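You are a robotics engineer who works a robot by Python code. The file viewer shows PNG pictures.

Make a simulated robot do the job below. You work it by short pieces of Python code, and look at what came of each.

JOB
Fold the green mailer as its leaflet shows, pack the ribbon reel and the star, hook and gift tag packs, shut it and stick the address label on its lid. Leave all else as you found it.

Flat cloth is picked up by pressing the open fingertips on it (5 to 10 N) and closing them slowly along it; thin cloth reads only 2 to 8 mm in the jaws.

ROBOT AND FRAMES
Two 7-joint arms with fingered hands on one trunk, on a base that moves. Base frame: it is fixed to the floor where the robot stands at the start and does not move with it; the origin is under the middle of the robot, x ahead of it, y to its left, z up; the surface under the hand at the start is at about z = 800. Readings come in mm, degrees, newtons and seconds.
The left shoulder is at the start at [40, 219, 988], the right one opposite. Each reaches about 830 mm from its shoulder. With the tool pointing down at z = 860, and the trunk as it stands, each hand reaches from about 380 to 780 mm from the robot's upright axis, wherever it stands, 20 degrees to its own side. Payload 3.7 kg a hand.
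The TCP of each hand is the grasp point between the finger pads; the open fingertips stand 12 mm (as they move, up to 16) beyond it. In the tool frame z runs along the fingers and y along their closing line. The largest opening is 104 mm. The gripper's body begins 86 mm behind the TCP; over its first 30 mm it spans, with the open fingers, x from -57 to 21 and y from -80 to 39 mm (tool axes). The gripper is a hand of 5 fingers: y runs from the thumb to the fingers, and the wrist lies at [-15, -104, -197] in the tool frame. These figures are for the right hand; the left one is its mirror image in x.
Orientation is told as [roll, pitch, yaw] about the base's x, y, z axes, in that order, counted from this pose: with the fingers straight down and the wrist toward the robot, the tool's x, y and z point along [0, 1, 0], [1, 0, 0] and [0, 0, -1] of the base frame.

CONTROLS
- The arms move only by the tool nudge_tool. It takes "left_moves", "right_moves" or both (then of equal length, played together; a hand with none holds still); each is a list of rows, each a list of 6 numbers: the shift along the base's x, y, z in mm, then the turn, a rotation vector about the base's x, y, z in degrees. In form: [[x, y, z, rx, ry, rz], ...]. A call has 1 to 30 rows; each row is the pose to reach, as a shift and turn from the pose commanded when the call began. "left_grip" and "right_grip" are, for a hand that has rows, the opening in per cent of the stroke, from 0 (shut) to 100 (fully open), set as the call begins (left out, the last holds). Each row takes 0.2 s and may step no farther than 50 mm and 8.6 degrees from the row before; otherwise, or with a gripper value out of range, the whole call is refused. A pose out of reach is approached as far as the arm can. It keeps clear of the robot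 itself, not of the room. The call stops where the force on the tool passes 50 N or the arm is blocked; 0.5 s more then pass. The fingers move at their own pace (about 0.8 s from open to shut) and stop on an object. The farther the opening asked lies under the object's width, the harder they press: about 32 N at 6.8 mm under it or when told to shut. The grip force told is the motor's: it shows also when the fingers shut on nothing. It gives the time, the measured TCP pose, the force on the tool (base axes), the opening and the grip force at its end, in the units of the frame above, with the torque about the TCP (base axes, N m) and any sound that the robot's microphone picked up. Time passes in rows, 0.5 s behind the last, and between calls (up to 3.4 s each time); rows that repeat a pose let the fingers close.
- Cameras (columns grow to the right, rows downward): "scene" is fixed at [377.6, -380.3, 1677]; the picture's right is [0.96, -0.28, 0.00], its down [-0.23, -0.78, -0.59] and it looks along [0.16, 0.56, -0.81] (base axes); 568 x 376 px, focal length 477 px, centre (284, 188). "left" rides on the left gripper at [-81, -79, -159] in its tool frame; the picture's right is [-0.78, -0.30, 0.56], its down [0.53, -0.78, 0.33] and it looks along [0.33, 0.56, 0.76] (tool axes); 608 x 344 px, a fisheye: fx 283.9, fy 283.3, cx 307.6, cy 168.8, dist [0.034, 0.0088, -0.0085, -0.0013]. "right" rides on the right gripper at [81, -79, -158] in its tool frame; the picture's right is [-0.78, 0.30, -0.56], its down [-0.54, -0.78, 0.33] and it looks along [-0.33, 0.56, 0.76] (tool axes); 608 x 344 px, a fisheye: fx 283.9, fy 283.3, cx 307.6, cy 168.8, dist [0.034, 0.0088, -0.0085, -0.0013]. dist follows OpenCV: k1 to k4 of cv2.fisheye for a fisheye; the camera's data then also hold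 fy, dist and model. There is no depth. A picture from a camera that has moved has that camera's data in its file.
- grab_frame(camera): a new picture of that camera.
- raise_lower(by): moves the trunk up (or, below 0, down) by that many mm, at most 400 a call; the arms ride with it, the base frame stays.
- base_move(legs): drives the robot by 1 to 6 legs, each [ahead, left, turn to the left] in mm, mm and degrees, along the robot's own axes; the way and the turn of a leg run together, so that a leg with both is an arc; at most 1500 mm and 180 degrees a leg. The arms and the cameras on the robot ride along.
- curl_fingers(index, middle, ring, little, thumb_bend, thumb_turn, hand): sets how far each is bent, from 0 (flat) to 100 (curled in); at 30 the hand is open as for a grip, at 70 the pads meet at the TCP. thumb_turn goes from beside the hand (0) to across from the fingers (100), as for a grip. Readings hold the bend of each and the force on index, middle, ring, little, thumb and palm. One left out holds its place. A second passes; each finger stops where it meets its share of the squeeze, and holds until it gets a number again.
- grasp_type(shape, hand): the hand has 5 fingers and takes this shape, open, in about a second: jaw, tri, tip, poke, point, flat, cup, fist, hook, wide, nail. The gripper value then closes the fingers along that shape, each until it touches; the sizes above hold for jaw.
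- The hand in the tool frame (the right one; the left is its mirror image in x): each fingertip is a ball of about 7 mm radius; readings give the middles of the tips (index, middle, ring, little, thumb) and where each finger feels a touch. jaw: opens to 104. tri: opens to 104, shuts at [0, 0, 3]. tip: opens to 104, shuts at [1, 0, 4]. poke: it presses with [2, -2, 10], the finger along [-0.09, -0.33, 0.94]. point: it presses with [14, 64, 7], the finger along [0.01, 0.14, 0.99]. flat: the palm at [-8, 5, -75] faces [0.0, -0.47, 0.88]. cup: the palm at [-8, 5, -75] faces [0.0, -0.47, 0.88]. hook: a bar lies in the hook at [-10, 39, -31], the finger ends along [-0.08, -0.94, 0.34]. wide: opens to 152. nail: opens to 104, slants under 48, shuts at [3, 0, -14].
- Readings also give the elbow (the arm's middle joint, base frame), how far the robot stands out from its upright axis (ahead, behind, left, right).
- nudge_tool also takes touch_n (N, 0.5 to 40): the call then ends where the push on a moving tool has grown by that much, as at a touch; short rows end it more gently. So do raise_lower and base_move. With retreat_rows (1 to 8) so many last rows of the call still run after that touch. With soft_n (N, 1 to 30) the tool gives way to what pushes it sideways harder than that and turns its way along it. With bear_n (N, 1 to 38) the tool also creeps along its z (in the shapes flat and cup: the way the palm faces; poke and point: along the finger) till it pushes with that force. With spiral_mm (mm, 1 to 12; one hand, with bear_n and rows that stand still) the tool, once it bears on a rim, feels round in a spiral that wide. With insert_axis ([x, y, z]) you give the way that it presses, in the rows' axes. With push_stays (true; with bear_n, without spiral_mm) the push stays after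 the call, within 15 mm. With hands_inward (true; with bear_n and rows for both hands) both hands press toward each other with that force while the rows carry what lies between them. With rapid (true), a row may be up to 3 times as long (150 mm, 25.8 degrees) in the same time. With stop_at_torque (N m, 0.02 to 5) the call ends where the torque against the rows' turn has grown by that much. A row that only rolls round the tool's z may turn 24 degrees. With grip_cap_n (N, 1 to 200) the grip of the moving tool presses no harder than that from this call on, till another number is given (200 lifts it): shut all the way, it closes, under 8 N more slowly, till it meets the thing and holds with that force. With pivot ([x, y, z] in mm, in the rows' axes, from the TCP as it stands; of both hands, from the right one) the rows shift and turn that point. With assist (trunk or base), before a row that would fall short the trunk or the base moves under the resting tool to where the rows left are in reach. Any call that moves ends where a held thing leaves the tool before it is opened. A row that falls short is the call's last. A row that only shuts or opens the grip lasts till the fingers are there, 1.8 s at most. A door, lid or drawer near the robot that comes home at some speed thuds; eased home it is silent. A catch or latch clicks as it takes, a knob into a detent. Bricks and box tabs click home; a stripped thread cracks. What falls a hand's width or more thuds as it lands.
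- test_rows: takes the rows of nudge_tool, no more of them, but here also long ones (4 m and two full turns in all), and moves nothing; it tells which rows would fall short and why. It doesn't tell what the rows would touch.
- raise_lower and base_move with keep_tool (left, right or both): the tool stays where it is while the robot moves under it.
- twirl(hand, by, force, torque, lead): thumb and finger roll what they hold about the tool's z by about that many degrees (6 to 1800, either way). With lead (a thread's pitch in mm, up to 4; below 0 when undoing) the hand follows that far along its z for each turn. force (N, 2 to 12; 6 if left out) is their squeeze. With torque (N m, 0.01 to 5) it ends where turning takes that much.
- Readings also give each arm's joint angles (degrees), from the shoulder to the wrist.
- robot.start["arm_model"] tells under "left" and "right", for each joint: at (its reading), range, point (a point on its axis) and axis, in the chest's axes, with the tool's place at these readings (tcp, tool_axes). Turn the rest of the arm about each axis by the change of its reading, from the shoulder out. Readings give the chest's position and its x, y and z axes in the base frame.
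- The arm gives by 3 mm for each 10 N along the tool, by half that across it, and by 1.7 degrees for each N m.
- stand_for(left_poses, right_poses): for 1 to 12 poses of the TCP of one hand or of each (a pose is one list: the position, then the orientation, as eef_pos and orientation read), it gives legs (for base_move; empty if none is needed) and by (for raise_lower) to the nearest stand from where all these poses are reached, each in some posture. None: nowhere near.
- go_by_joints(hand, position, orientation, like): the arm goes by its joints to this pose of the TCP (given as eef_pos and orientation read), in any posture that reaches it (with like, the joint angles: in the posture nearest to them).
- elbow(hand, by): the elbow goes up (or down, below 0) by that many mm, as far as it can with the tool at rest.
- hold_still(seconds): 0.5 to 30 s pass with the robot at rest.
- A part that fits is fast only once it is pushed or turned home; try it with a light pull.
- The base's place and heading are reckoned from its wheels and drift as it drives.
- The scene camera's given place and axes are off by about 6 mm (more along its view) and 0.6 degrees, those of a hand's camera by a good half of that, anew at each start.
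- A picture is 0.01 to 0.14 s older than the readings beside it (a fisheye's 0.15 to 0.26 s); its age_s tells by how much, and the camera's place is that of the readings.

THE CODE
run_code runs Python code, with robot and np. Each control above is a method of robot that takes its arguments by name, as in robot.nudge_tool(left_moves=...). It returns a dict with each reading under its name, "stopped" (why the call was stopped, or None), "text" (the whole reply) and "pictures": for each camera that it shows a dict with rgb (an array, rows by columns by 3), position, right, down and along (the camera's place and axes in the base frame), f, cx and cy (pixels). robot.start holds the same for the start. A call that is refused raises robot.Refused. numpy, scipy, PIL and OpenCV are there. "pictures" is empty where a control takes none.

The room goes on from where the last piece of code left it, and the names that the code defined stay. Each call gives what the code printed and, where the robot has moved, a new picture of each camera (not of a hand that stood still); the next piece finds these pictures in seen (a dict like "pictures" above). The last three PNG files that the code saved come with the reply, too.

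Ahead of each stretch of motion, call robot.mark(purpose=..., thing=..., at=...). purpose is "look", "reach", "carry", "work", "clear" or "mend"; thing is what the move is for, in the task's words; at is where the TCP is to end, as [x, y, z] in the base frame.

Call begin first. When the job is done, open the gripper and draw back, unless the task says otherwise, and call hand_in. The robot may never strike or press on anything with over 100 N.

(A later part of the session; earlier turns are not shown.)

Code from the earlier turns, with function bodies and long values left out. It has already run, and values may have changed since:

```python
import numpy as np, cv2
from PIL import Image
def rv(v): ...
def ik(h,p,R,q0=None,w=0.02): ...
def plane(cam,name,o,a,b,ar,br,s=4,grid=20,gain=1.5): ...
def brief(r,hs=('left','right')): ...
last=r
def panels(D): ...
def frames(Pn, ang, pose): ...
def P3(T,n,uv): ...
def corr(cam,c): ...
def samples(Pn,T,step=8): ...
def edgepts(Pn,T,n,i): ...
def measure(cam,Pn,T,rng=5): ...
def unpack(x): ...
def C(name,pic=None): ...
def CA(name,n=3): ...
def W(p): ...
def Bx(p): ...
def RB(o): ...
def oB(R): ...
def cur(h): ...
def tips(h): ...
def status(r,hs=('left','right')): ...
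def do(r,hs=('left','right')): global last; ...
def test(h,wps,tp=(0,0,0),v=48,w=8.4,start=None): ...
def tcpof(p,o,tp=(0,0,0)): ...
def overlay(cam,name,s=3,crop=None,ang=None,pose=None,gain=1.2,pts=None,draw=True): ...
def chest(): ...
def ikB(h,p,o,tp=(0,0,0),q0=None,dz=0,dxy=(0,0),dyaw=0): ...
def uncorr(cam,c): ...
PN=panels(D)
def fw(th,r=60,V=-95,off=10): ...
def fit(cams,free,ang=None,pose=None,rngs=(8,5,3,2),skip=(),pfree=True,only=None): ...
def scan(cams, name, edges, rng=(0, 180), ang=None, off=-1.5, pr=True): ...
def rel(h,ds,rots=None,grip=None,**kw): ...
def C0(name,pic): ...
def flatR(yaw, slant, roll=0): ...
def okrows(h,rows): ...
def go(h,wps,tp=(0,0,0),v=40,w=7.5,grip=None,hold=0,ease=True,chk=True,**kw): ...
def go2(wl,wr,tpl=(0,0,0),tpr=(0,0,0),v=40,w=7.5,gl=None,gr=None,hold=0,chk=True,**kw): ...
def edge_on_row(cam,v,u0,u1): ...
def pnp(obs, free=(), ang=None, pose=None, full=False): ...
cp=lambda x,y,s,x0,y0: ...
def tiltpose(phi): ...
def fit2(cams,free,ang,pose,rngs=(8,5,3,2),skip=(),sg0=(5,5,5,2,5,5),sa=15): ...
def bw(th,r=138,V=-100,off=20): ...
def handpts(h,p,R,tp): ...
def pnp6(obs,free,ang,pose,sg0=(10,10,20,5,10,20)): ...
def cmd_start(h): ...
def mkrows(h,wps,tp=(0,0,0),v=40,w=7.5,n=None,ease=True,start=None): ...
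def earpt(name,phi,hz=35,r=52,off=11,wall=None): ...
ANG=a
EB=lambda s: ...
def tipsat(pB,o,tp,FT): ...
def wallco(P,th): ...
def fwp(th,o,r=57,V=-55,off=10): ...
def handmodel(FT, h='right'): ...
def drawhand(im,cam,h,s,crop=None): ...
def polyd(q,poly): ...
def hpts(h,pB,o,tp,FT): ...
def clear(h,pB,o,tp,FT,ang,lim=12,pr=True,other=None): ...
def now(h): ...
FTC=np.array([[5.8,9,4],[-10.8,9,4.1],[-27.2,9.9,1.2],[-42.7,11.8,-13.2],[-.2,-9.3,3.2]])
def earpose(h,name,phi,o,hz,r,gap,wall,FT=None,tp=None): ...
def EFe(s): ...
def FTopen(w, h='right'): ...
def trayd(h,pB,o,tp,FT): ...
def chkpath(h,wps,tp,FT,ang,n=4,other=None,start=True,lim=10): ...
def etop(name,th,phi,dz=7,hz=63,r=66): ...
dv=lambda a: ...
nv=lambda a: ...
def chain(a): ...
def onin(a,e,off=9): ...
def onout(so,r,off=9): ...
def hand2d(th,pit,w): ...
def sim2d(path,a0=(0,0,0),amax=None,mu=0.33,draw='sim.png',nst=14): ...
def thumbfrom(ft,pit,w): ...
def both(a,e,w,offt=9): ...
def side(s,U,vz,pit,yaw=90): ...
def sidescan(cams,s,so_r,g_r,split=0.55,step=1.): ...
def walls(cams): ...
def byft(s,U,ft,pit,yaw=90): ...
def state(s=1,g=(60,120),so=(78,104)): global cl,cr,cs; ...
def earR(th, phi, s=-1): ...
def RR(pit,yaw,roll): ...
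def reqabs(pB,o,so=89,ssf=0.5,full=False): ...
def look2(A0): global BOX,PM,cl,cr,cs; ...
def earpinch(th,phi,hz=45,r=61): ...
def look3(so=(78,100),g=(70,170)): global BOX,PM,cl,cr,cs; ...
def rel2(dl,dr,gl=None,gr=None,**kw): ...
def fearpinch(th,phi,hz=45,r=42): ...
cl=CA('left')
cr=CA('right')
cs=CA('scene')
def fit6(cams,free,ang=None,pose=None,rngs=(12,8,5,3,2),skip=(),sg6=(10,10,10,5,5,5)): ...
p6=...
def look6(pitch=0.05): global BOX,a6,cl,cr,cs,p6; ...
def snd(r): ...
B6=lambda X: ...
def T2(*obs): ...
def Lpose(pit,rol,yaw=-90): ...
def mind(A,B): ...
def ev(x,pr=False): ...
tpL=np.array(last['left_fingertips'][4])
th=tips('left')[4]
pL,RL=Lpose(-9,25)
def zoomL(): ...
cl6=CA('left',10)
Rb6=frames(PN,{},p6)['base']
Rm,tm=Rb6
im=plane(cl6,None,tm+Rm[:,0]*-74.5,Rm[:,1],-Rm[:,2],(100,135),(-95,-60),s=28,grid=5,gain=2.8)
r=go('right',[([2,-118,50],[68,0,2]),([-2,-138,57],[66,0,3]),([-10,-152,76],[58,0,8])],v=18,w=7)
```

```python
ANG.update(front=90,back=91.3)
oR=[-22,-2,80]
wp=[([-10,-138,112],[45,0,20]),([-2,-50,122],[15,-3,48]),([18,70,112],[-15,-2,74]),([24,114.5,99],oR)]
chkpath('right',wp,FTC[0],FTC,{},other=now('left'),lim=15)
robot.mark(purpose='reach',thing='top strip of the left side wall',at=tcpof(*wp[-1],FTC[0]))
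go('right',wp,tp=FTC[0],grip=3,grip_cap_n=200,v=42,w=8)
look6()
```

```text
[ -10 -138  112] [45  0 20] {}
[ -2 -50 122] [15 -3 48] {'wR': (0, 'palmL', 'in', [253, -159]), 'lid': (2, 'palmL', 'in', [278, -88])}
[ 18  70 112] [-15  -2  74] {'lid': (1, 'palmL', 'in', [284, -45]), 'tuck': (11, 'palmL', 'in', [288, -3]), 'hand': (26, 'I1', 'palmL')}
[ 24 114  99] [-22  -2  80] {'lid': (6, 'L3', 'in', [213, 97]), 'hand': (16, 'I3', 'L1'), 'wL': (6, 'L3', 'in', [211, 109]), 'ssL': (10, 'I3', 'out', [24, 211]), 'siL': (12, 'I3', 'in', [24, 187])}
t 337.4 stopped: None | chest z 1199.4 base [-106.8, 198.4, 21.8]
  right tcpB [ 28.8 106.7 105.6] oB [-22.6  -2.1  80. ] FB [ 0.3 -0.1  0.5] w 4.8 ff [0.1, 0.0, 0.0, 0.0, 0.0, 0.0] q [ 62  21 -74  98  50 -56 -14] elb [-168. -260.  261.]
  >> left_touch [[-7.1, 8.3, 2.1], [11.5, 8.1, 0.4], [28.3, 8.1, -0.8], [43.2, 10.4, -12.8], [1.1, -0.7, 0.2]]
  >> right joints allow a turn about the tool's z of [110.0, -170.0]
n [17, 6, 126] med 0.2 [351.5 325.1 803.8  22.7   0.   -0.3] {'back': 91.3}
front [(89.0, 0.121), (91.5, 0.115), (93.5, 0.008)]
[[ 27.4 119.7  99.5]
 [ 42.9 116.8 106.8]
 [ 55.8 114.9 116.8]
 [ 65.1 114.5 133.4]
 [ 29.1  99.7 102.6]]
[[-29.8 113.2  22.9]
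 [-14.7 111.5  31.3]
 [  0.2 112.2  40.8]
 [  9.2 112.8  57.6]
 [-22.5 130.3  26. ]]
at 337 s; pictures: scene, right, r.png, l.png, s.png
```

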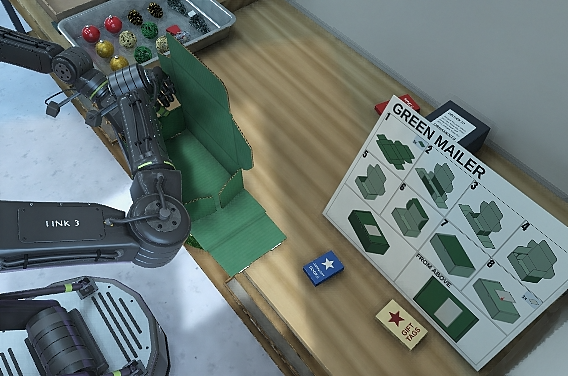

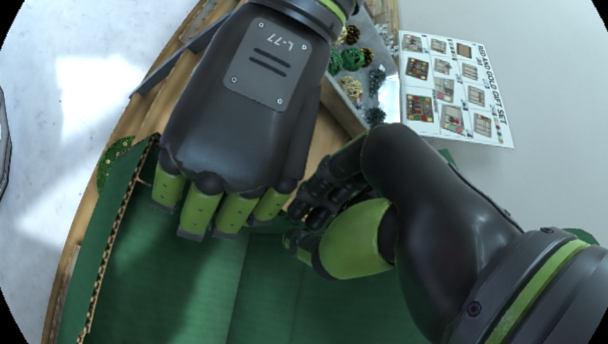

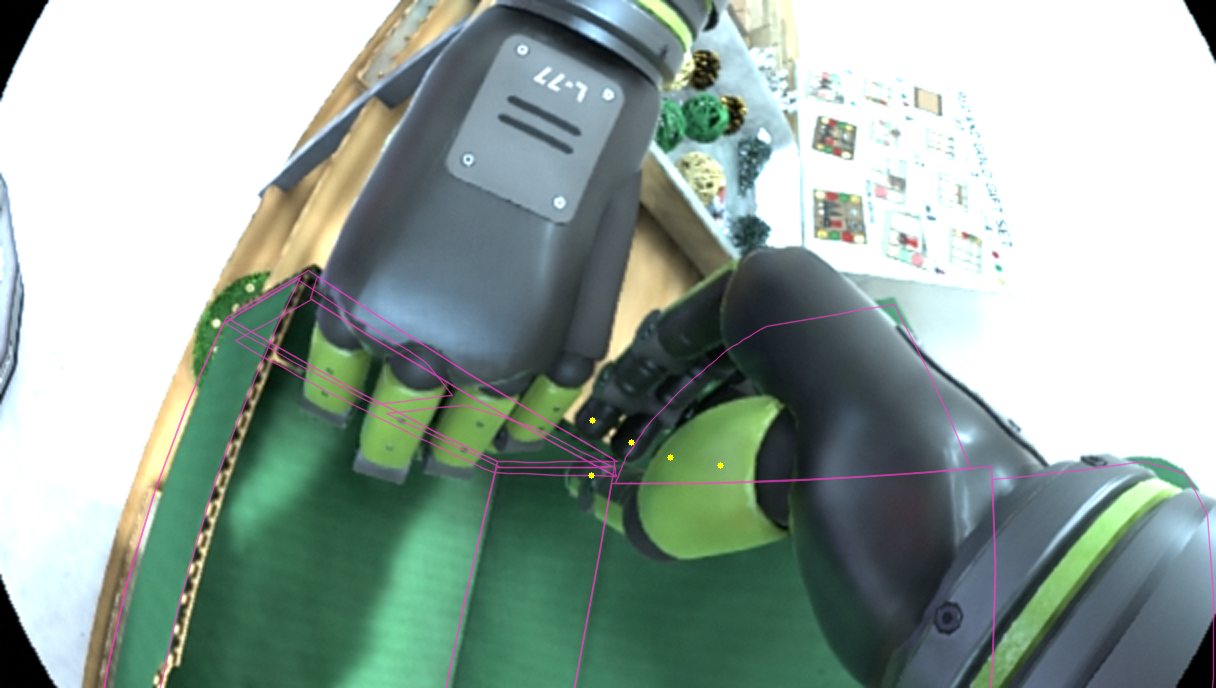

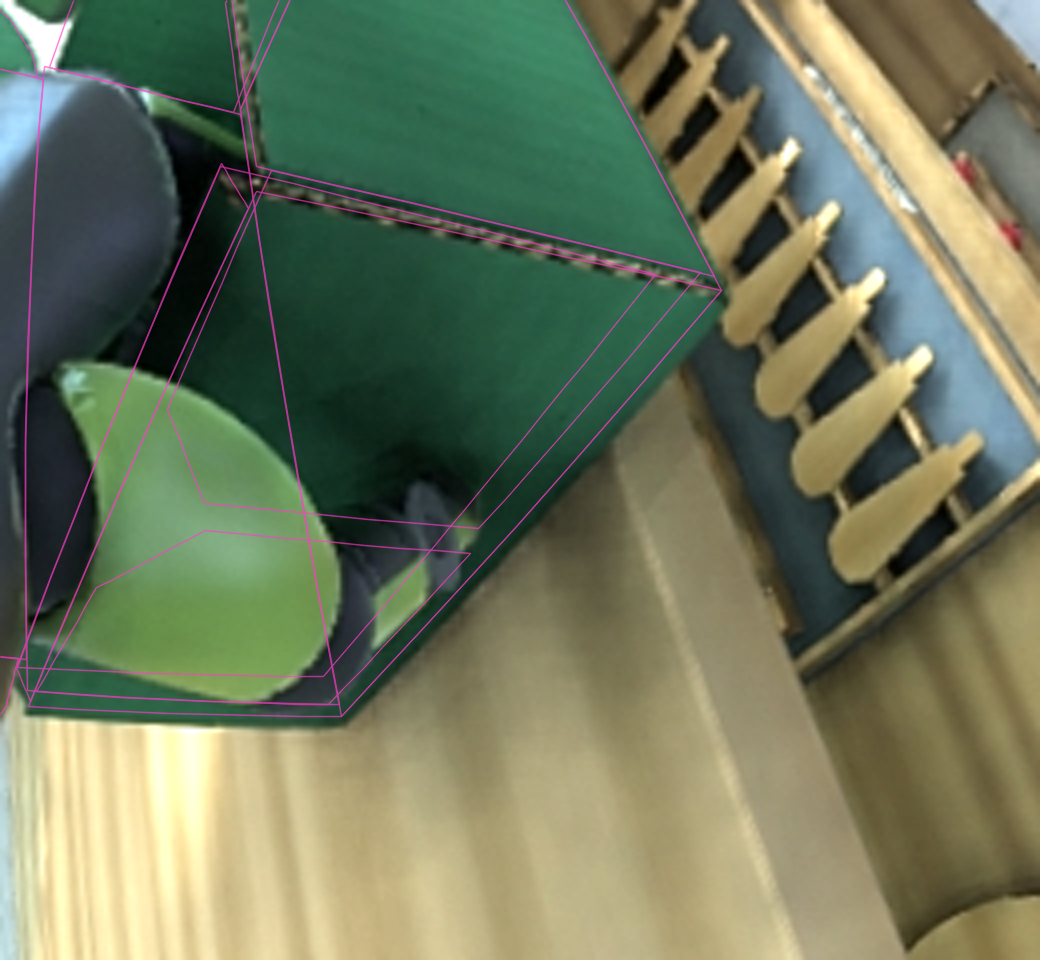

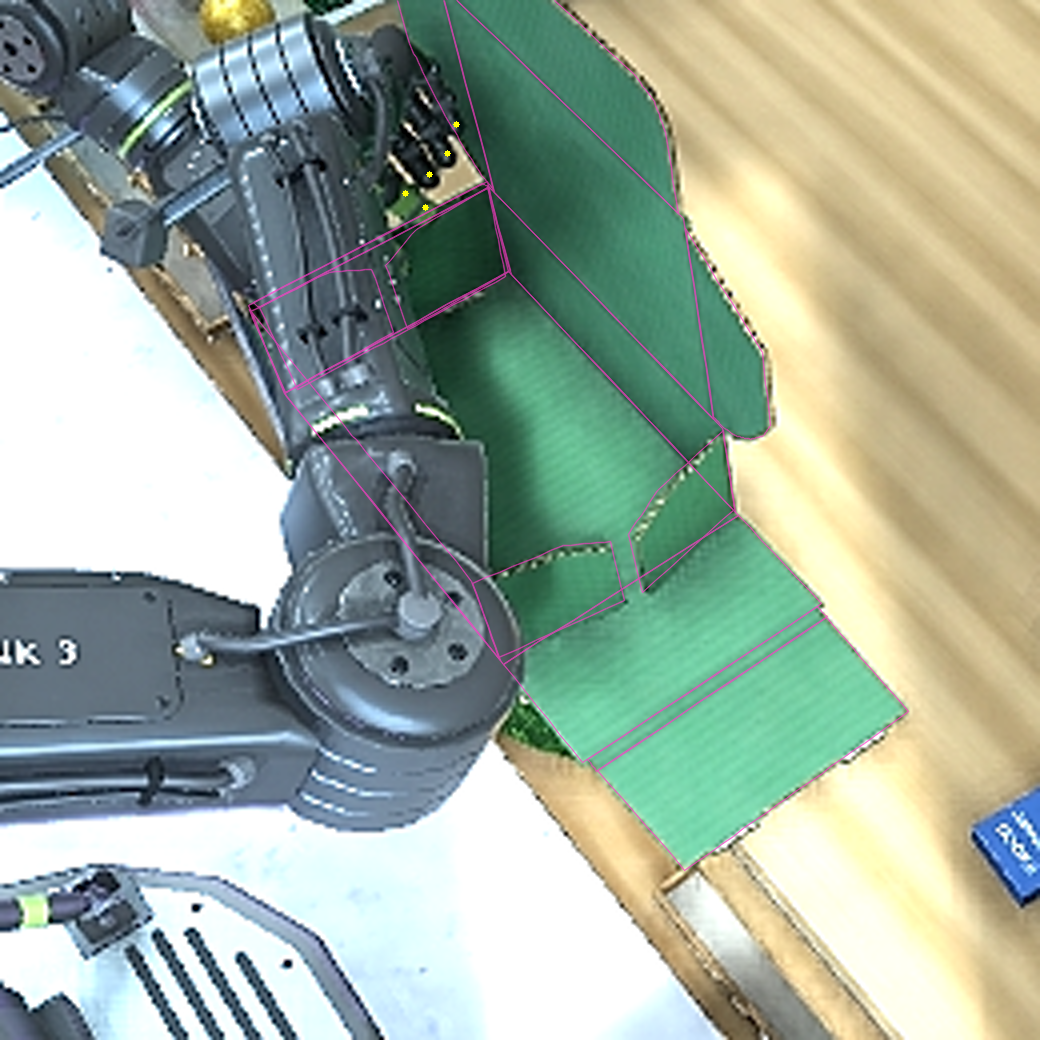

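```python
BOX=np.array([350.6,328.1,803,22.7]); p6=np.r_[350.6,328.1,803,22.7,0,0]
ti=tips('right')[0]; print(ti, tips('left').round(1))
pts=W([ti,[ti[0],ti[1],79],[ti[0],112,79],[ti[0],122,77],[45,112,79],[45,122,77]])
overlay(cr,'r.png',s=10,gain=3.2,crop=(240,180,340,270),pts=pts,draw=False)
```

```text
[ 27.  116.6  99.5] [[-30.2 110.1  22.9]
 [-15.1 108.4  31.3]
 [ -0.2 109.1  40.8]
 [  8.8 109.7  57.6]
 [-22.9 127.2  26. ]]
at 337 s; pictures: r.png
```

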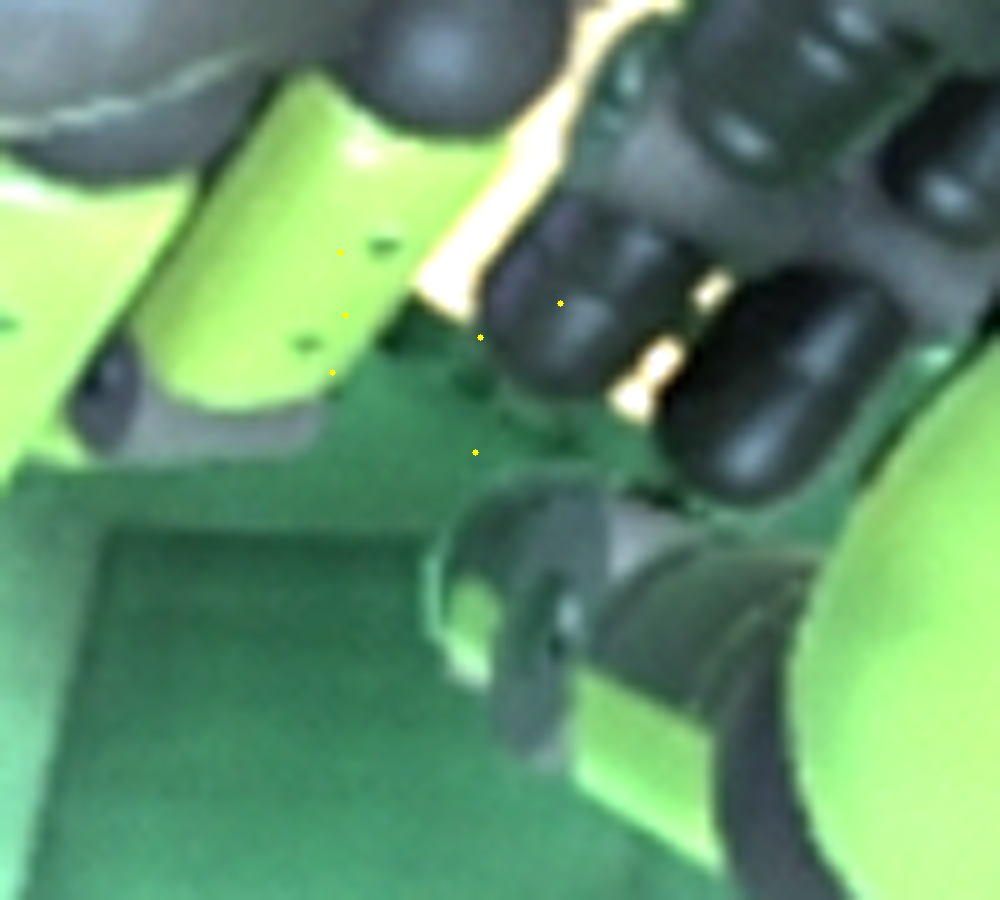

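```python
robot.mark(purpose='work',thing='top strip of the left side wall: press the tabs home',at=tcpof([27,115,85],oR,FTC[0]))
r=rel('right',[(0,-1.8,-5),(0,-2,-10)]+[(0,-2,-z) for z in np.arange(13,29,2.5)],touch_n=22); snd(r); status(last,('left',)); print(tips('right').round(1))
cl=CA('left',6); cr=CA('right'); cs=CA('scene',6)
Rb6=frames(PN,{},p6)['base']; Rm,tm=Rb6
Image.fromarray(plane(cl,None,tm+Rm[:,0]*-74.5,Rm[:,1],-Rm[:,2],(100,135),(-95,-60),s=24,grid=5,gain=2.8)).save('l.png')
overlay(cr,'r.png',s=5,gain=3.0,crop=(120,140,360,290),draw=False)
overlay(cs,'s.png',s=14,gain=2.6,crop=(150,95,210,155),draw=False)
```

```text
t 339.9 stopped: stopped in row 9 (right hand): the force on the tool changed by as much as was asked; the commanded pose now lies on the row's line, as far along as the tool got | chest z 1200.2 base [-106.7, 198.3, 21.8]
  right tcpB [ 29.9 108.2  90.9] oB [-23.2  -3.5  80.2] FB [0.8 0.2 1.5] w 3.6 ff [0.8, 0.0, 0.1, 0.0, 0.0, 0.0] q [ 59  21 -74  98  48 -53 -14] elb [-172. -264.  244.]
  >> left_touch [[-8.4, 9.6, 2.1], [11.5, 7.4, 0.7], [28.1, 7.5, -2.3], [41.7, 9.3, -12.9], [0.4, -0.6, -0.8]]
  >> right_touch [[7.9, 8.0, 9.6], None, None, None, None]
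  >> right joints allow a turn about the tool's z of [100.0, -170.0]
  >> stopped in row 9 (right hand) the force on the tool changed by as much as was asked; the commanded pose now lies on the row's line, as far along as the tool got
SOUND: [] []
t 339.9 stopped: stopped in row 9 (right hand): the force on the tool changed by as much as was asked; the commanded pose now lies on the row's line, as far along as the tool got | chest z 1200.2 base [-106.7, 198.3, 21.8]
  left tcpB [-21.5 120.3  27.1] oB [ 26.2  -8.3 -94.2] FB [ 0.2 -0.6  4.6] w 14.0 ff [15.3, 5.8, 2.8, 2.0, 25.2, 0.0] q [ 42  46 -67 107  70 -35 -53] elb [-261.  489.  231.]
  >> left_touch [[-8.4, 9.6, 2.1], [11.5, 7.4, 0.7], [28.1, 7.5, -2.3], [41.7, 9.3, -12.9], [0.4, -0.6, -0.8]]
  >> right_touch [[7.9, 8.0, 9.6], None, None, None, None]
  >> right joints allow a turn about the tool's z of [100.0, -170.0]
  >> stopped in row 9 (right hand) the force on the tool changed by as much as was asked; the commanded pose now lies on the row's line, as far along as the tool got
[[ 28.  120.1  84.6]
 [ 43.5 115.3  92.5]
 [ 56.2 113.3 102.6]
 [ 65.3 112.5 119.3]
 [ 29.7  98.2  87.7]]
at 340 s; pictures: scene, right, l.png, r.png, s.png
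```

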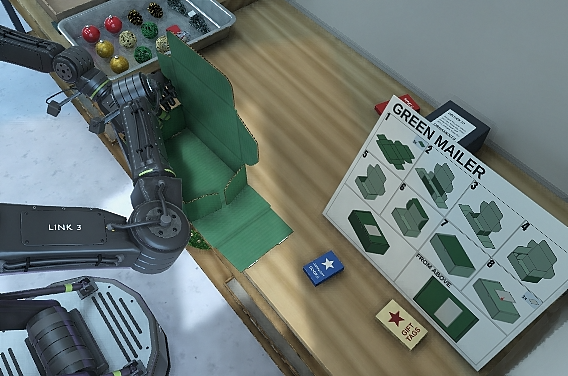

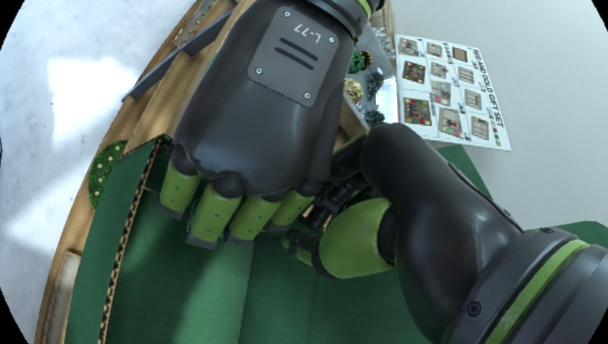

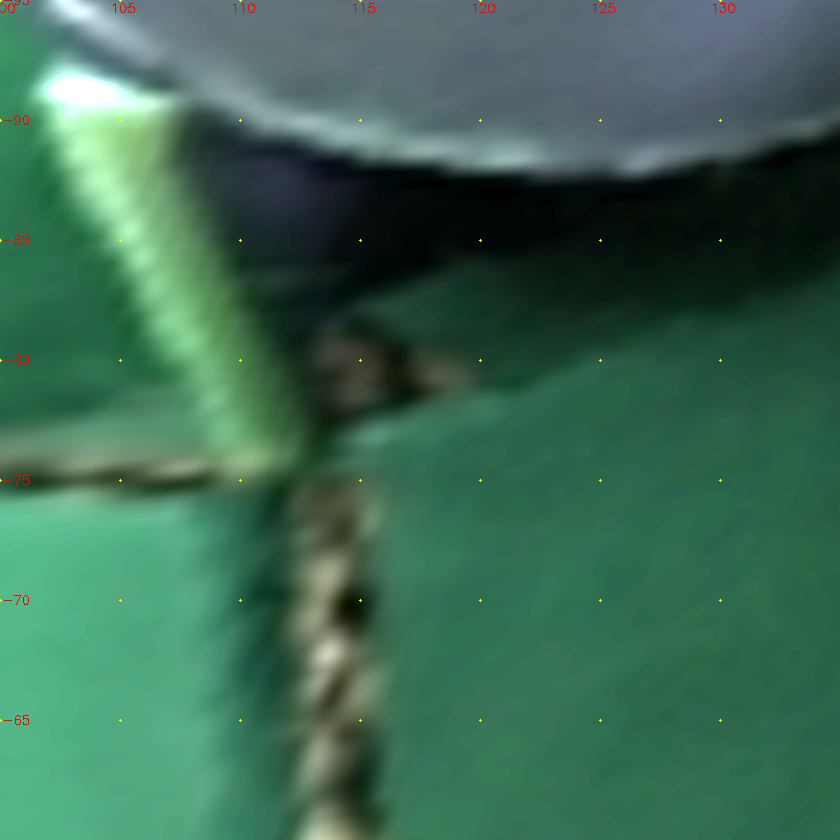

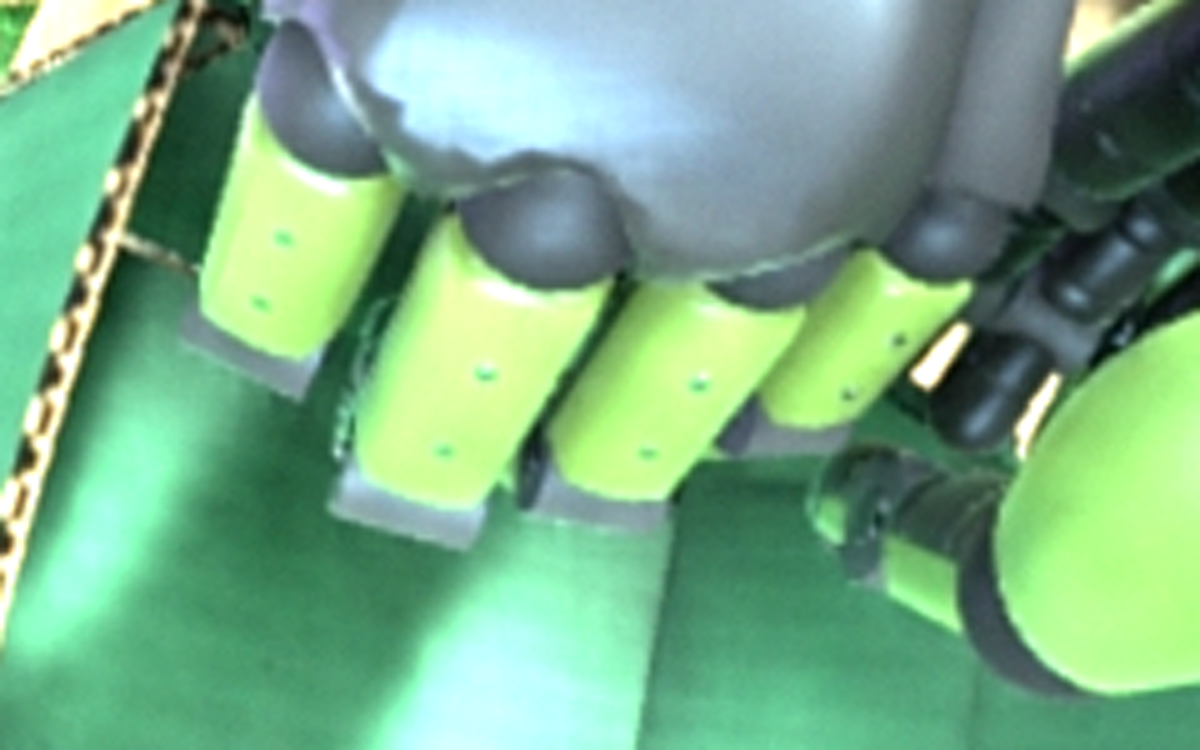

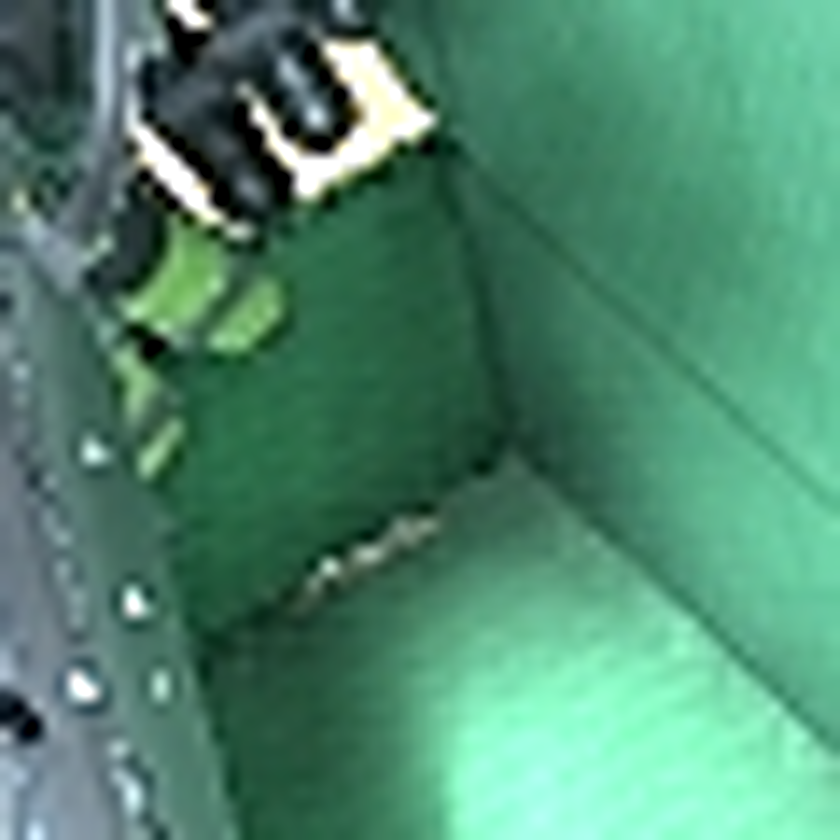

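```python
print(last['right_fingertips'])
r=rel2([(0,0,0)]*3+[(0,0,-1),(0,0,-2),(0,0,-3),(0,0,-4),(0,0,-4),(0,0,-4),(0,0,-4)],[(0,-1,3),(0.5,-5,4),(1,-6.5,3),(1,-6.5,0),(1,-6.5,-3),(1,-6.5,-6),(1,-6.5,-8),(1,-6.5,-10),(1,-6.5,-10),(1,-6.5,-10)]); snd(r); print(tips('right').round(1)); print(tips('left').round(1))
def zoom2():
    global cl,cr,cs
    cl=CA('left',6); cr=CA('right'); cs=CA('scene',6)
    Rm,tm=frames(PN,{},p6)['base']
    Image.fromarray(plane(cl,None,tm+Rm[:,0]*-74.5,Rm[:,1],-Rm[:,2],(100,135),(-95,-60),s=24,grid=5,gain=2.8)).save('l.png')
    overlay(cr,'r.png',s=5,gain=3.0,crop=(120,140,360,290),draw=False)
    overlay(cs,'s.png',s=14,gain=2.6,crop=(150,95,210,155),draw=False)
zoom2()
```

```text
[[6.3, 11.0, 4.9], [-11.6, 9.4, 3.9], [-27.4, 10.2, -0.3], [-42.3, 12.0, -12.0], [-0.4, -10.0, 3.0]]
t 342.4 stopped: None | chest z 1199.6 base [-106.8, 198.4, 21.8]
  left tcpB [-22.1 122.3  26.8] oB [ 26.6  -8.6 -94. ] FB [-1.   5.7 10.9] w 13.8 ff [15.3, 5.2, 2.4, 1.1, 29.1, 0.0] q [ 42  46 -67 107  70 -35 -53] elb [-265.  491.  227.]
  right tcpB [ 30.2 101.2  82.9] oB [-23.3  -3.6  80.1] FB [-0.8 -5.3  7.1] w 4.1 ff [7.0, 0.1, 0.0, 0.0, 0.0, 0.0] q [ 58  22 -74  97  48 -51 -15] elb [-179. -270.  247.]
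  >> left_mean force [-2.55, 3.97, 11.1]
  >> left_touch [[-8.2, 8.8, 2.5], [10.7, 7.9, 0.5], [27.2, 6.1, -0.7], [41.8, 7.8, -13.0], [0.9, -1.3, 0.3]]
  >> right_mean force [1.08, -3.43, 6.04]
  >> right_touch [[8.5, 15.1, 1.9], None, None, None, None]
  >> left joints allow a turn about the tool's z of [90.0, -90.0]
  >> right joints allow a turn about the tool's z of [100.0, -170.0]
SOUND: [] []
[[ 26.8 108.5  77.5]
 [ 43.8 108.3  84.5]
 [ 56.5 106.2  94.6]
 [ 65.5 105.4 111.4]
 [ 30.   91.3  79.7]]
[[-28.6 109.   23.1]
 [-12.6 109.1  31.8]
 [  2.1 110.4  40.7]
 [ 10.3 112.2  58.4]
 [-21.5 127.1  26.2]]
at 342 s; pictures: scene, right, l.png, r.png, s.png
```

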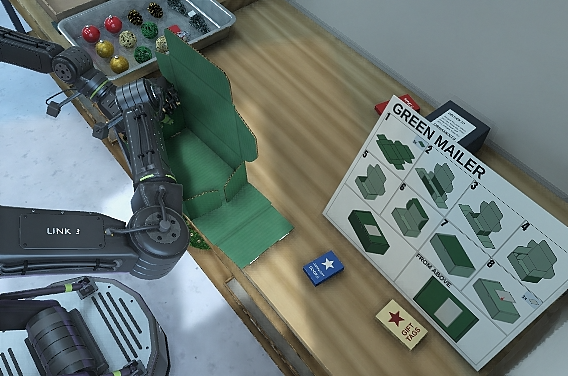

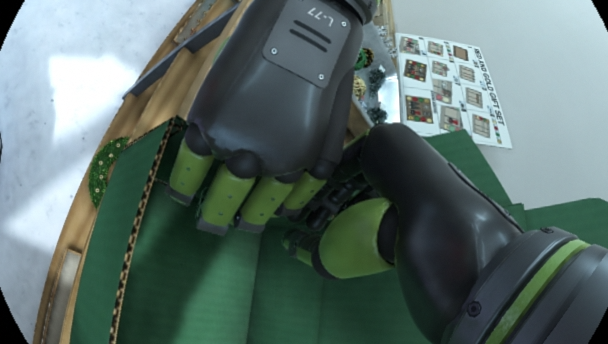

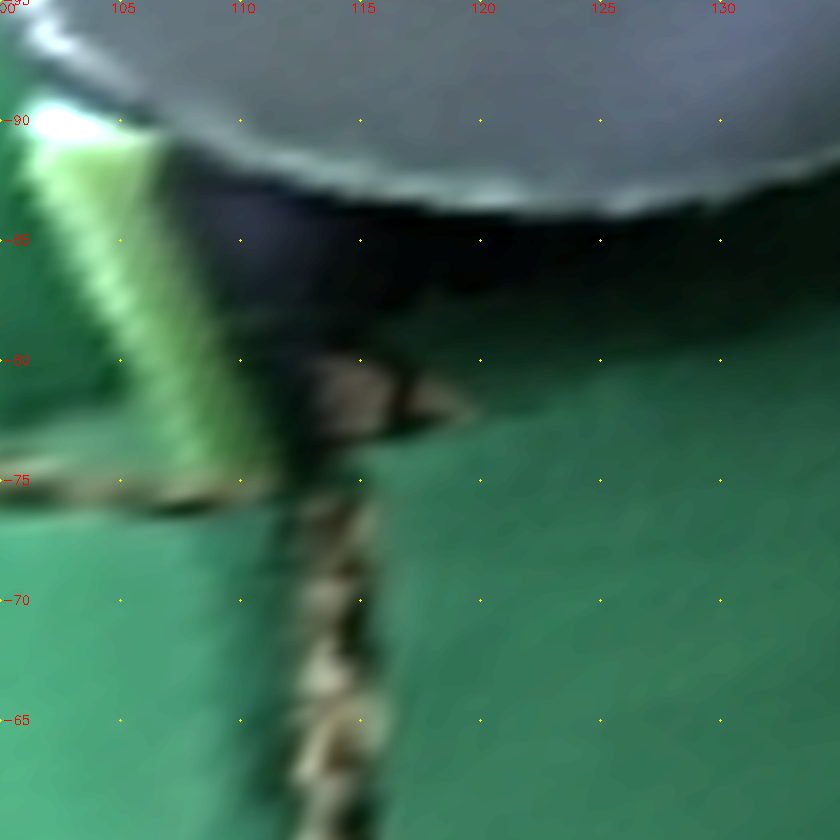

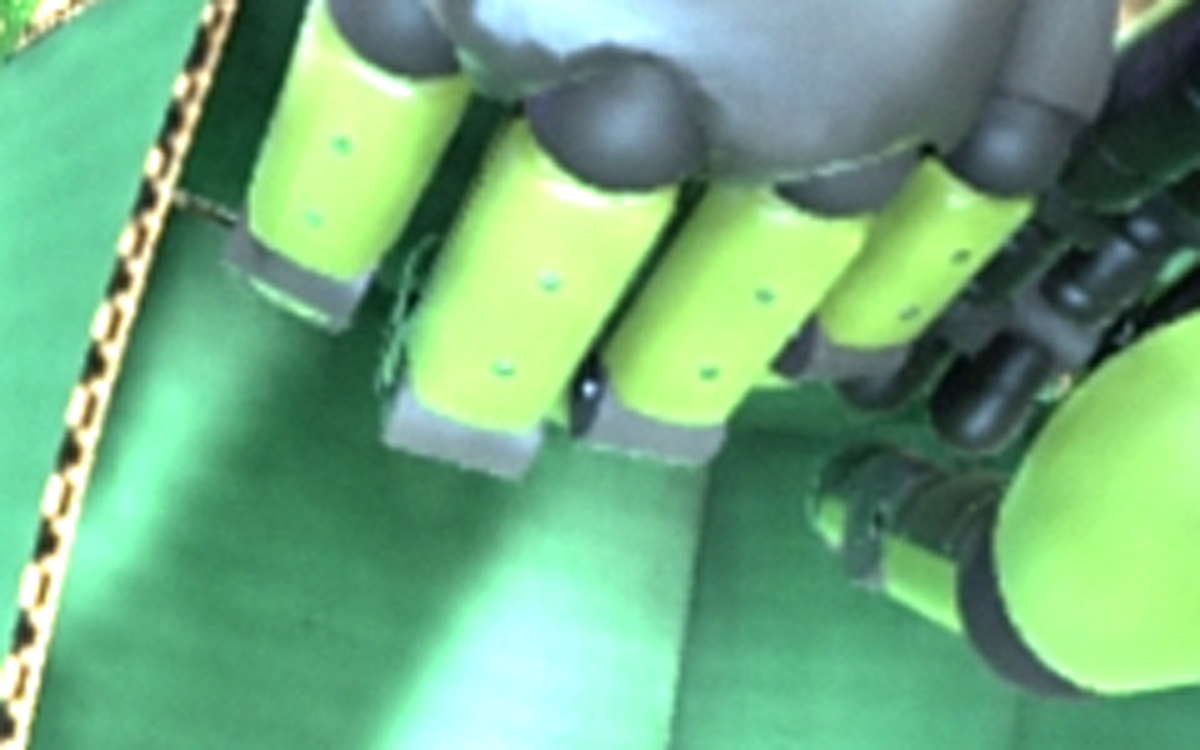

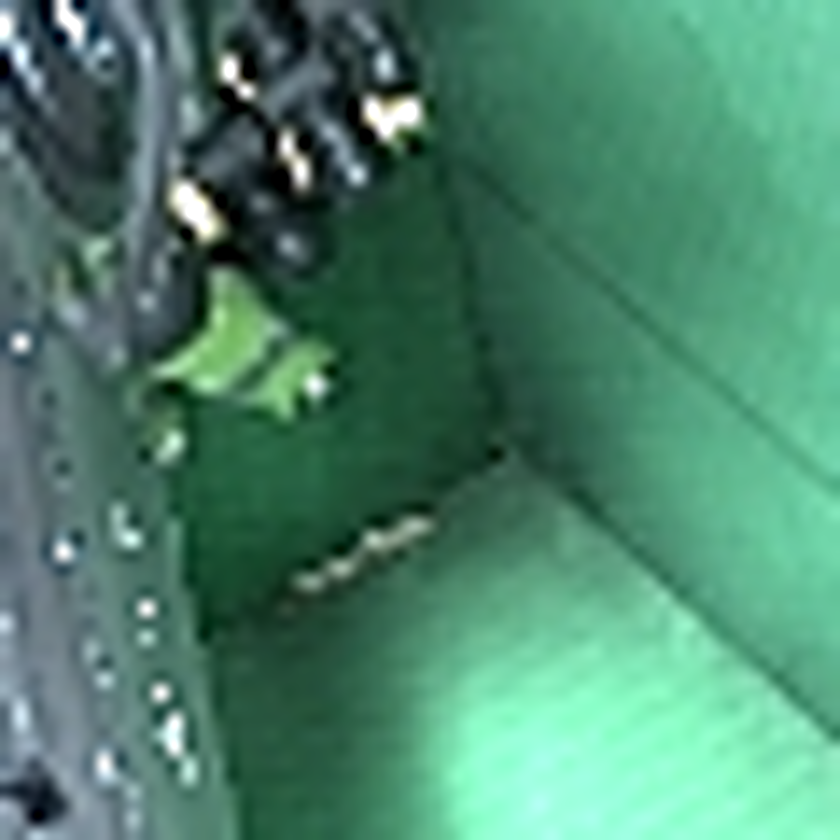

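```python
r=rel('right',[(0,-0.5,6),(0,0.5,13),(0,4,15),(0,5.5,13),(0,5.5,10),(0,5.5,7),(0,5.5,4),(0,5.5,1.5),(0,5.5,-1),(0,5.5,-1),(0,5.5,-1)]); snd(r); status(last,('left',)); print(tips('right').round(1)); print(last['right_fingertips'])
zoom2()
```

```text
t 345.1 stopped: None | chest z 1199.6 base [-106.8, 198.5, 21.8]
  right tcpB [ 29.6 112.9  89.6] oB [-23.5  -4.6  80.4] FB [ 1.8  5.6 14.7] w 4.0 ff [16.2, 0.0, 0.0, 0.0, 0.0, 0.1] q [ 58  21 -74  97  48 -51 -14] elb [-173. -263.  244.]
  >> left_mean force [0.7, -0.31, 9.2]
  >> left_touch [[-10.0, 9.4, 2.2], [10.0, 8.2, 1.2], [27.1, 7.0, -1.0], [43.1, 8.1, -13.1], [0.6, -1.1, 1.1]]
  >> right_mean force [-0.27, 4.94, 14.11]
  >> right_touch [[6.8, 9.4, 10.8], None, None, None, None]
  >> right joints allow a turn about the tool's z of [100.0, -170.0]
SOUND: [] []
t 345.1 stopped: None | chest z 1199.6 base [-106.8, 198.5, 21.8]
  left tcpB [-19.7 119.2  27.1] oB [ 26.6  -8.6 -93.9] FB [ 2.8 -2.1 10.6] w 13.3 ff [22.1, 4.7, 2.1, 0.9, 28.8, 0.0] q [ 42  46 -67 106  69 -35 -52] elb [-261.  489.  229.]
  >> left_mean force [0.7, -0.31, 9.2]
  >> left_touch [[-10.0, 9.4, 2.2], [10.0, 8.2, 1.2], [27.1, 7.0, -1.0], [43.1, 8.1, -13.1], [0.6, -1.1, 1.1]]
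  >> right_mean force [-0.27, 4.94, 14.11]
  >> right_touch [[6.8, 9.4, 10.8], None, None, None, None]
  >> right joints allow a turn about the tool's z of [100.0, -170.0]
[[ 27.2 123.6  84.6]
 [ 43.1 120.1  91.4]
 [ 55.8 117.9 101.6]
 [ 64.7 116.9 118.3]
 [ 29.5 103.1  86.2]]
[[6.1, 9.7, 3.7], [-11.6, 9.4, 3.9], [-27.4, 10.2, -0.3], [-42.3, 12.0, -12.0], [-0.4, -10.0, 3.0]]
at 345 s; pictures: scene, right, l.png, r.png, s.png
```

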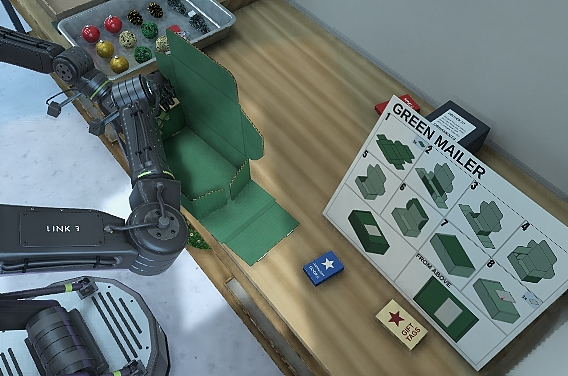

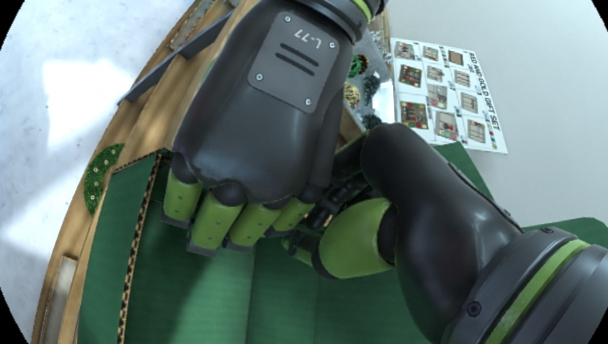

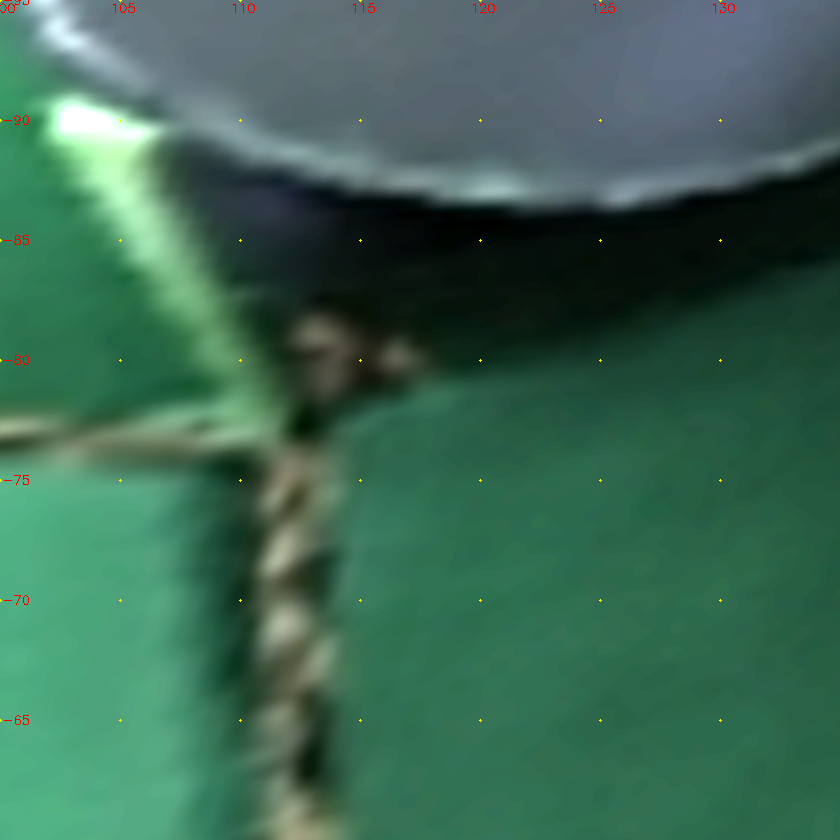

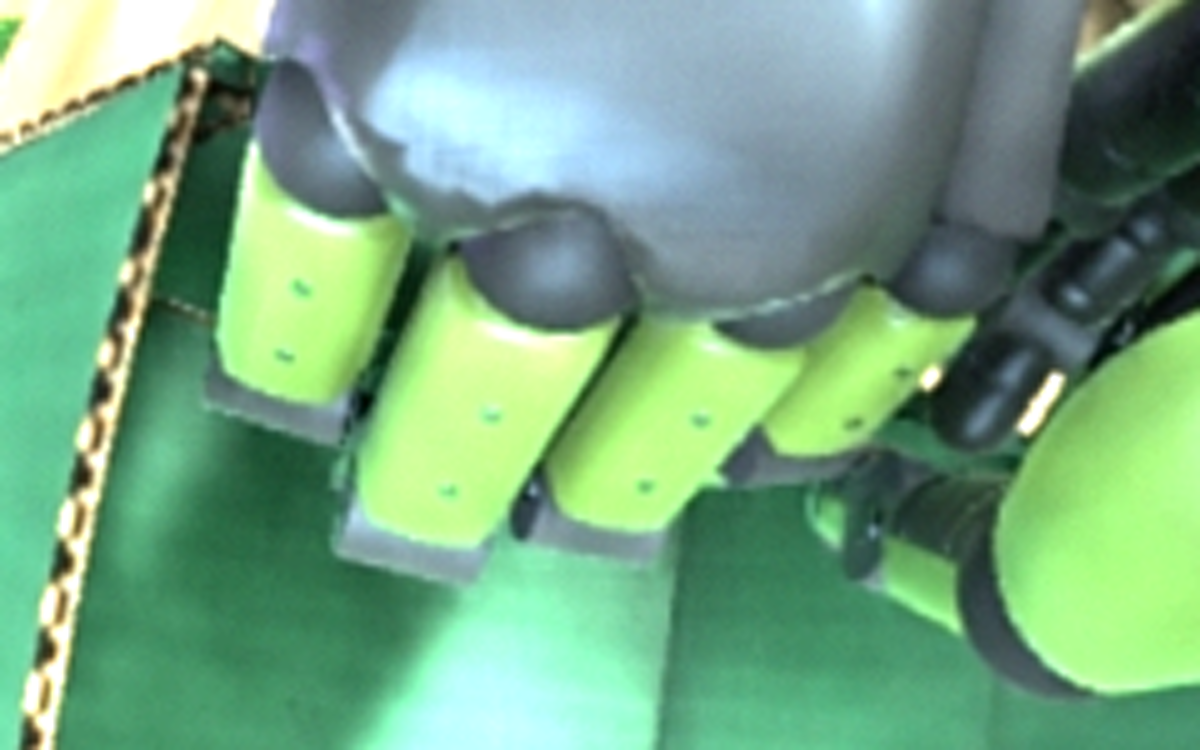

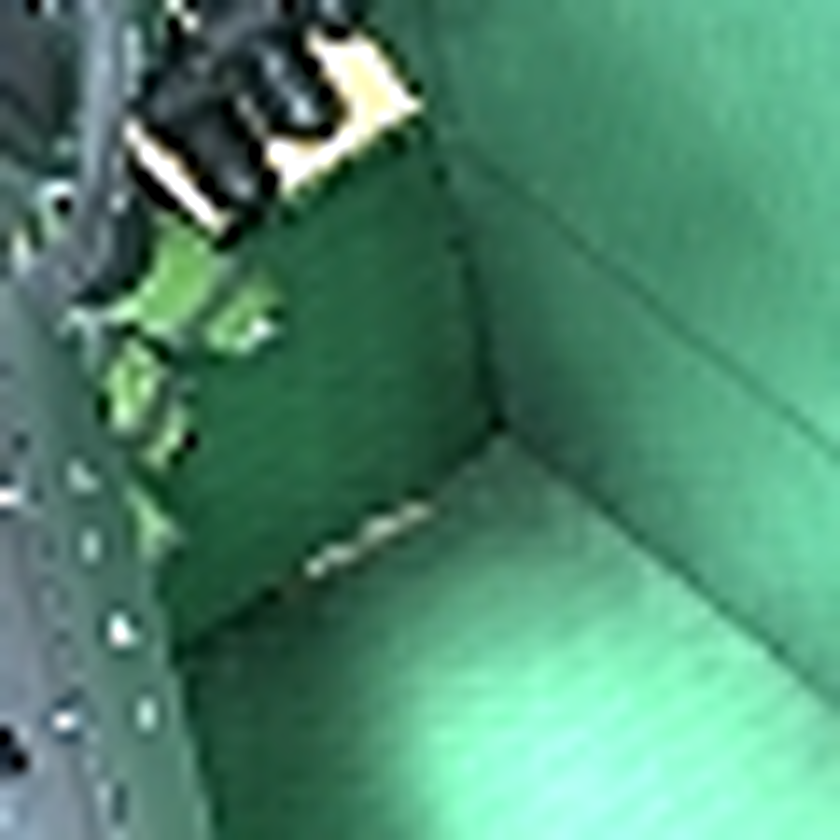

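```python
best=None
p0=np.r_[BOX,0,0]
for dy in (3,6,9):
    q=p0.copy(); piv=W([-22,118,0]); d=rv([0,0,dy])@(BOX[:3]-piv); q[:2]=(piv+d)[:2]; q[3]+=dy
    a,pp=fit6([cl,cr,cs],['back'],pose=q,skip=('ebL','efL','siL','ssL','soL','front','efR','ebR'),sg6=(10,10,1,5,0.05,2))
p6=pp; BOX=np.r_[p6[:2],803,p6[3]]; status(last); print(tips('right').round(1)); print(tips('left').round(1))
overlay(cr,'r.png',s=2,gain=1.8,pose=p6,pts=W(tips('right')))
overlay(cl,'l.png',s=2,gain=1.8,pose=p6)
overlay(cs,'s.png',s=4,gain=1.6,crop=(100,20,340,300),pose=p6,pts=W(tips('right')))
```

```text
n [10, 5, 128] med 0.14 [364.8 334.5 802.8  28.8  -0.    0.2] {'back': 91.2}
n [10, 5, 128] med 0.14 [364.8 334.6 802.7  28.8  -0.    0.2] {'back': 91.2}
n [10, 5, 128] med 0.14 [364.8 334.6 802.7  28.8  -0.    0.2] {'back': 91.2}
t 345.1 stopped: None | chest z 1199.6 base [-106.8, 198.5, 21.8]
  left tcpB [-22.4 121.8  27.1] oB [  26.6   -8.6 -100. ] FB [ 2.5 -2.4 10.6] w 13.3 ff [22.1, 4.7, 2.1, 0.9, 28.8, 0.0] q [ 42  46 -67 106  69 -35 -52] elb [-223.  515.  229.]
  right tcpB [ 25.9 110.3  89.6] oB [-23.5  -4.6  74.3] FB [ 2.4  5.4 14.7] w 4.0 ff [16.2, 0.0, 0.0, 0.0, 0.0, 0.1] q [ 58  21 -74  97  48 -51 -14] elb [-215. -242.  244.]
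  >> left_mean force [0.7, -0.31, 9.2]
  >> left_touch [[-10.0, 9.4, 2.2], [10.0, 8.2, 1.2], [27.1, 7.0, -1.0], [43.1, 8.1, -13.1], [0.6, -1.1, 1.1]]
  >> right_mean force [-0.27, 4.94, 14.11]
  >> right_touch [[6.8, 9.4, 10.8], None, None, None, None]
  >> right joints allow a turn about the tool's z of [100.0, -170.0]
[[ 24.7 121.2  84.6]
 [ 40.2 115.9  91.4]
 [ 52.5 112.4 101.6]
 [ 61.3 110.5 118.3]
 [ 24.8 100.5  86.2]]
[[-31.8 109.2  22.2]
 [-14.3 107.7  32.1]
 [ -1.2 108.1  41. ]
 [  8.7 108.3  58.7]
 [-21.3 126.6  26.5]]
at 345 s; pictures: r.png, l.png, s.png
```

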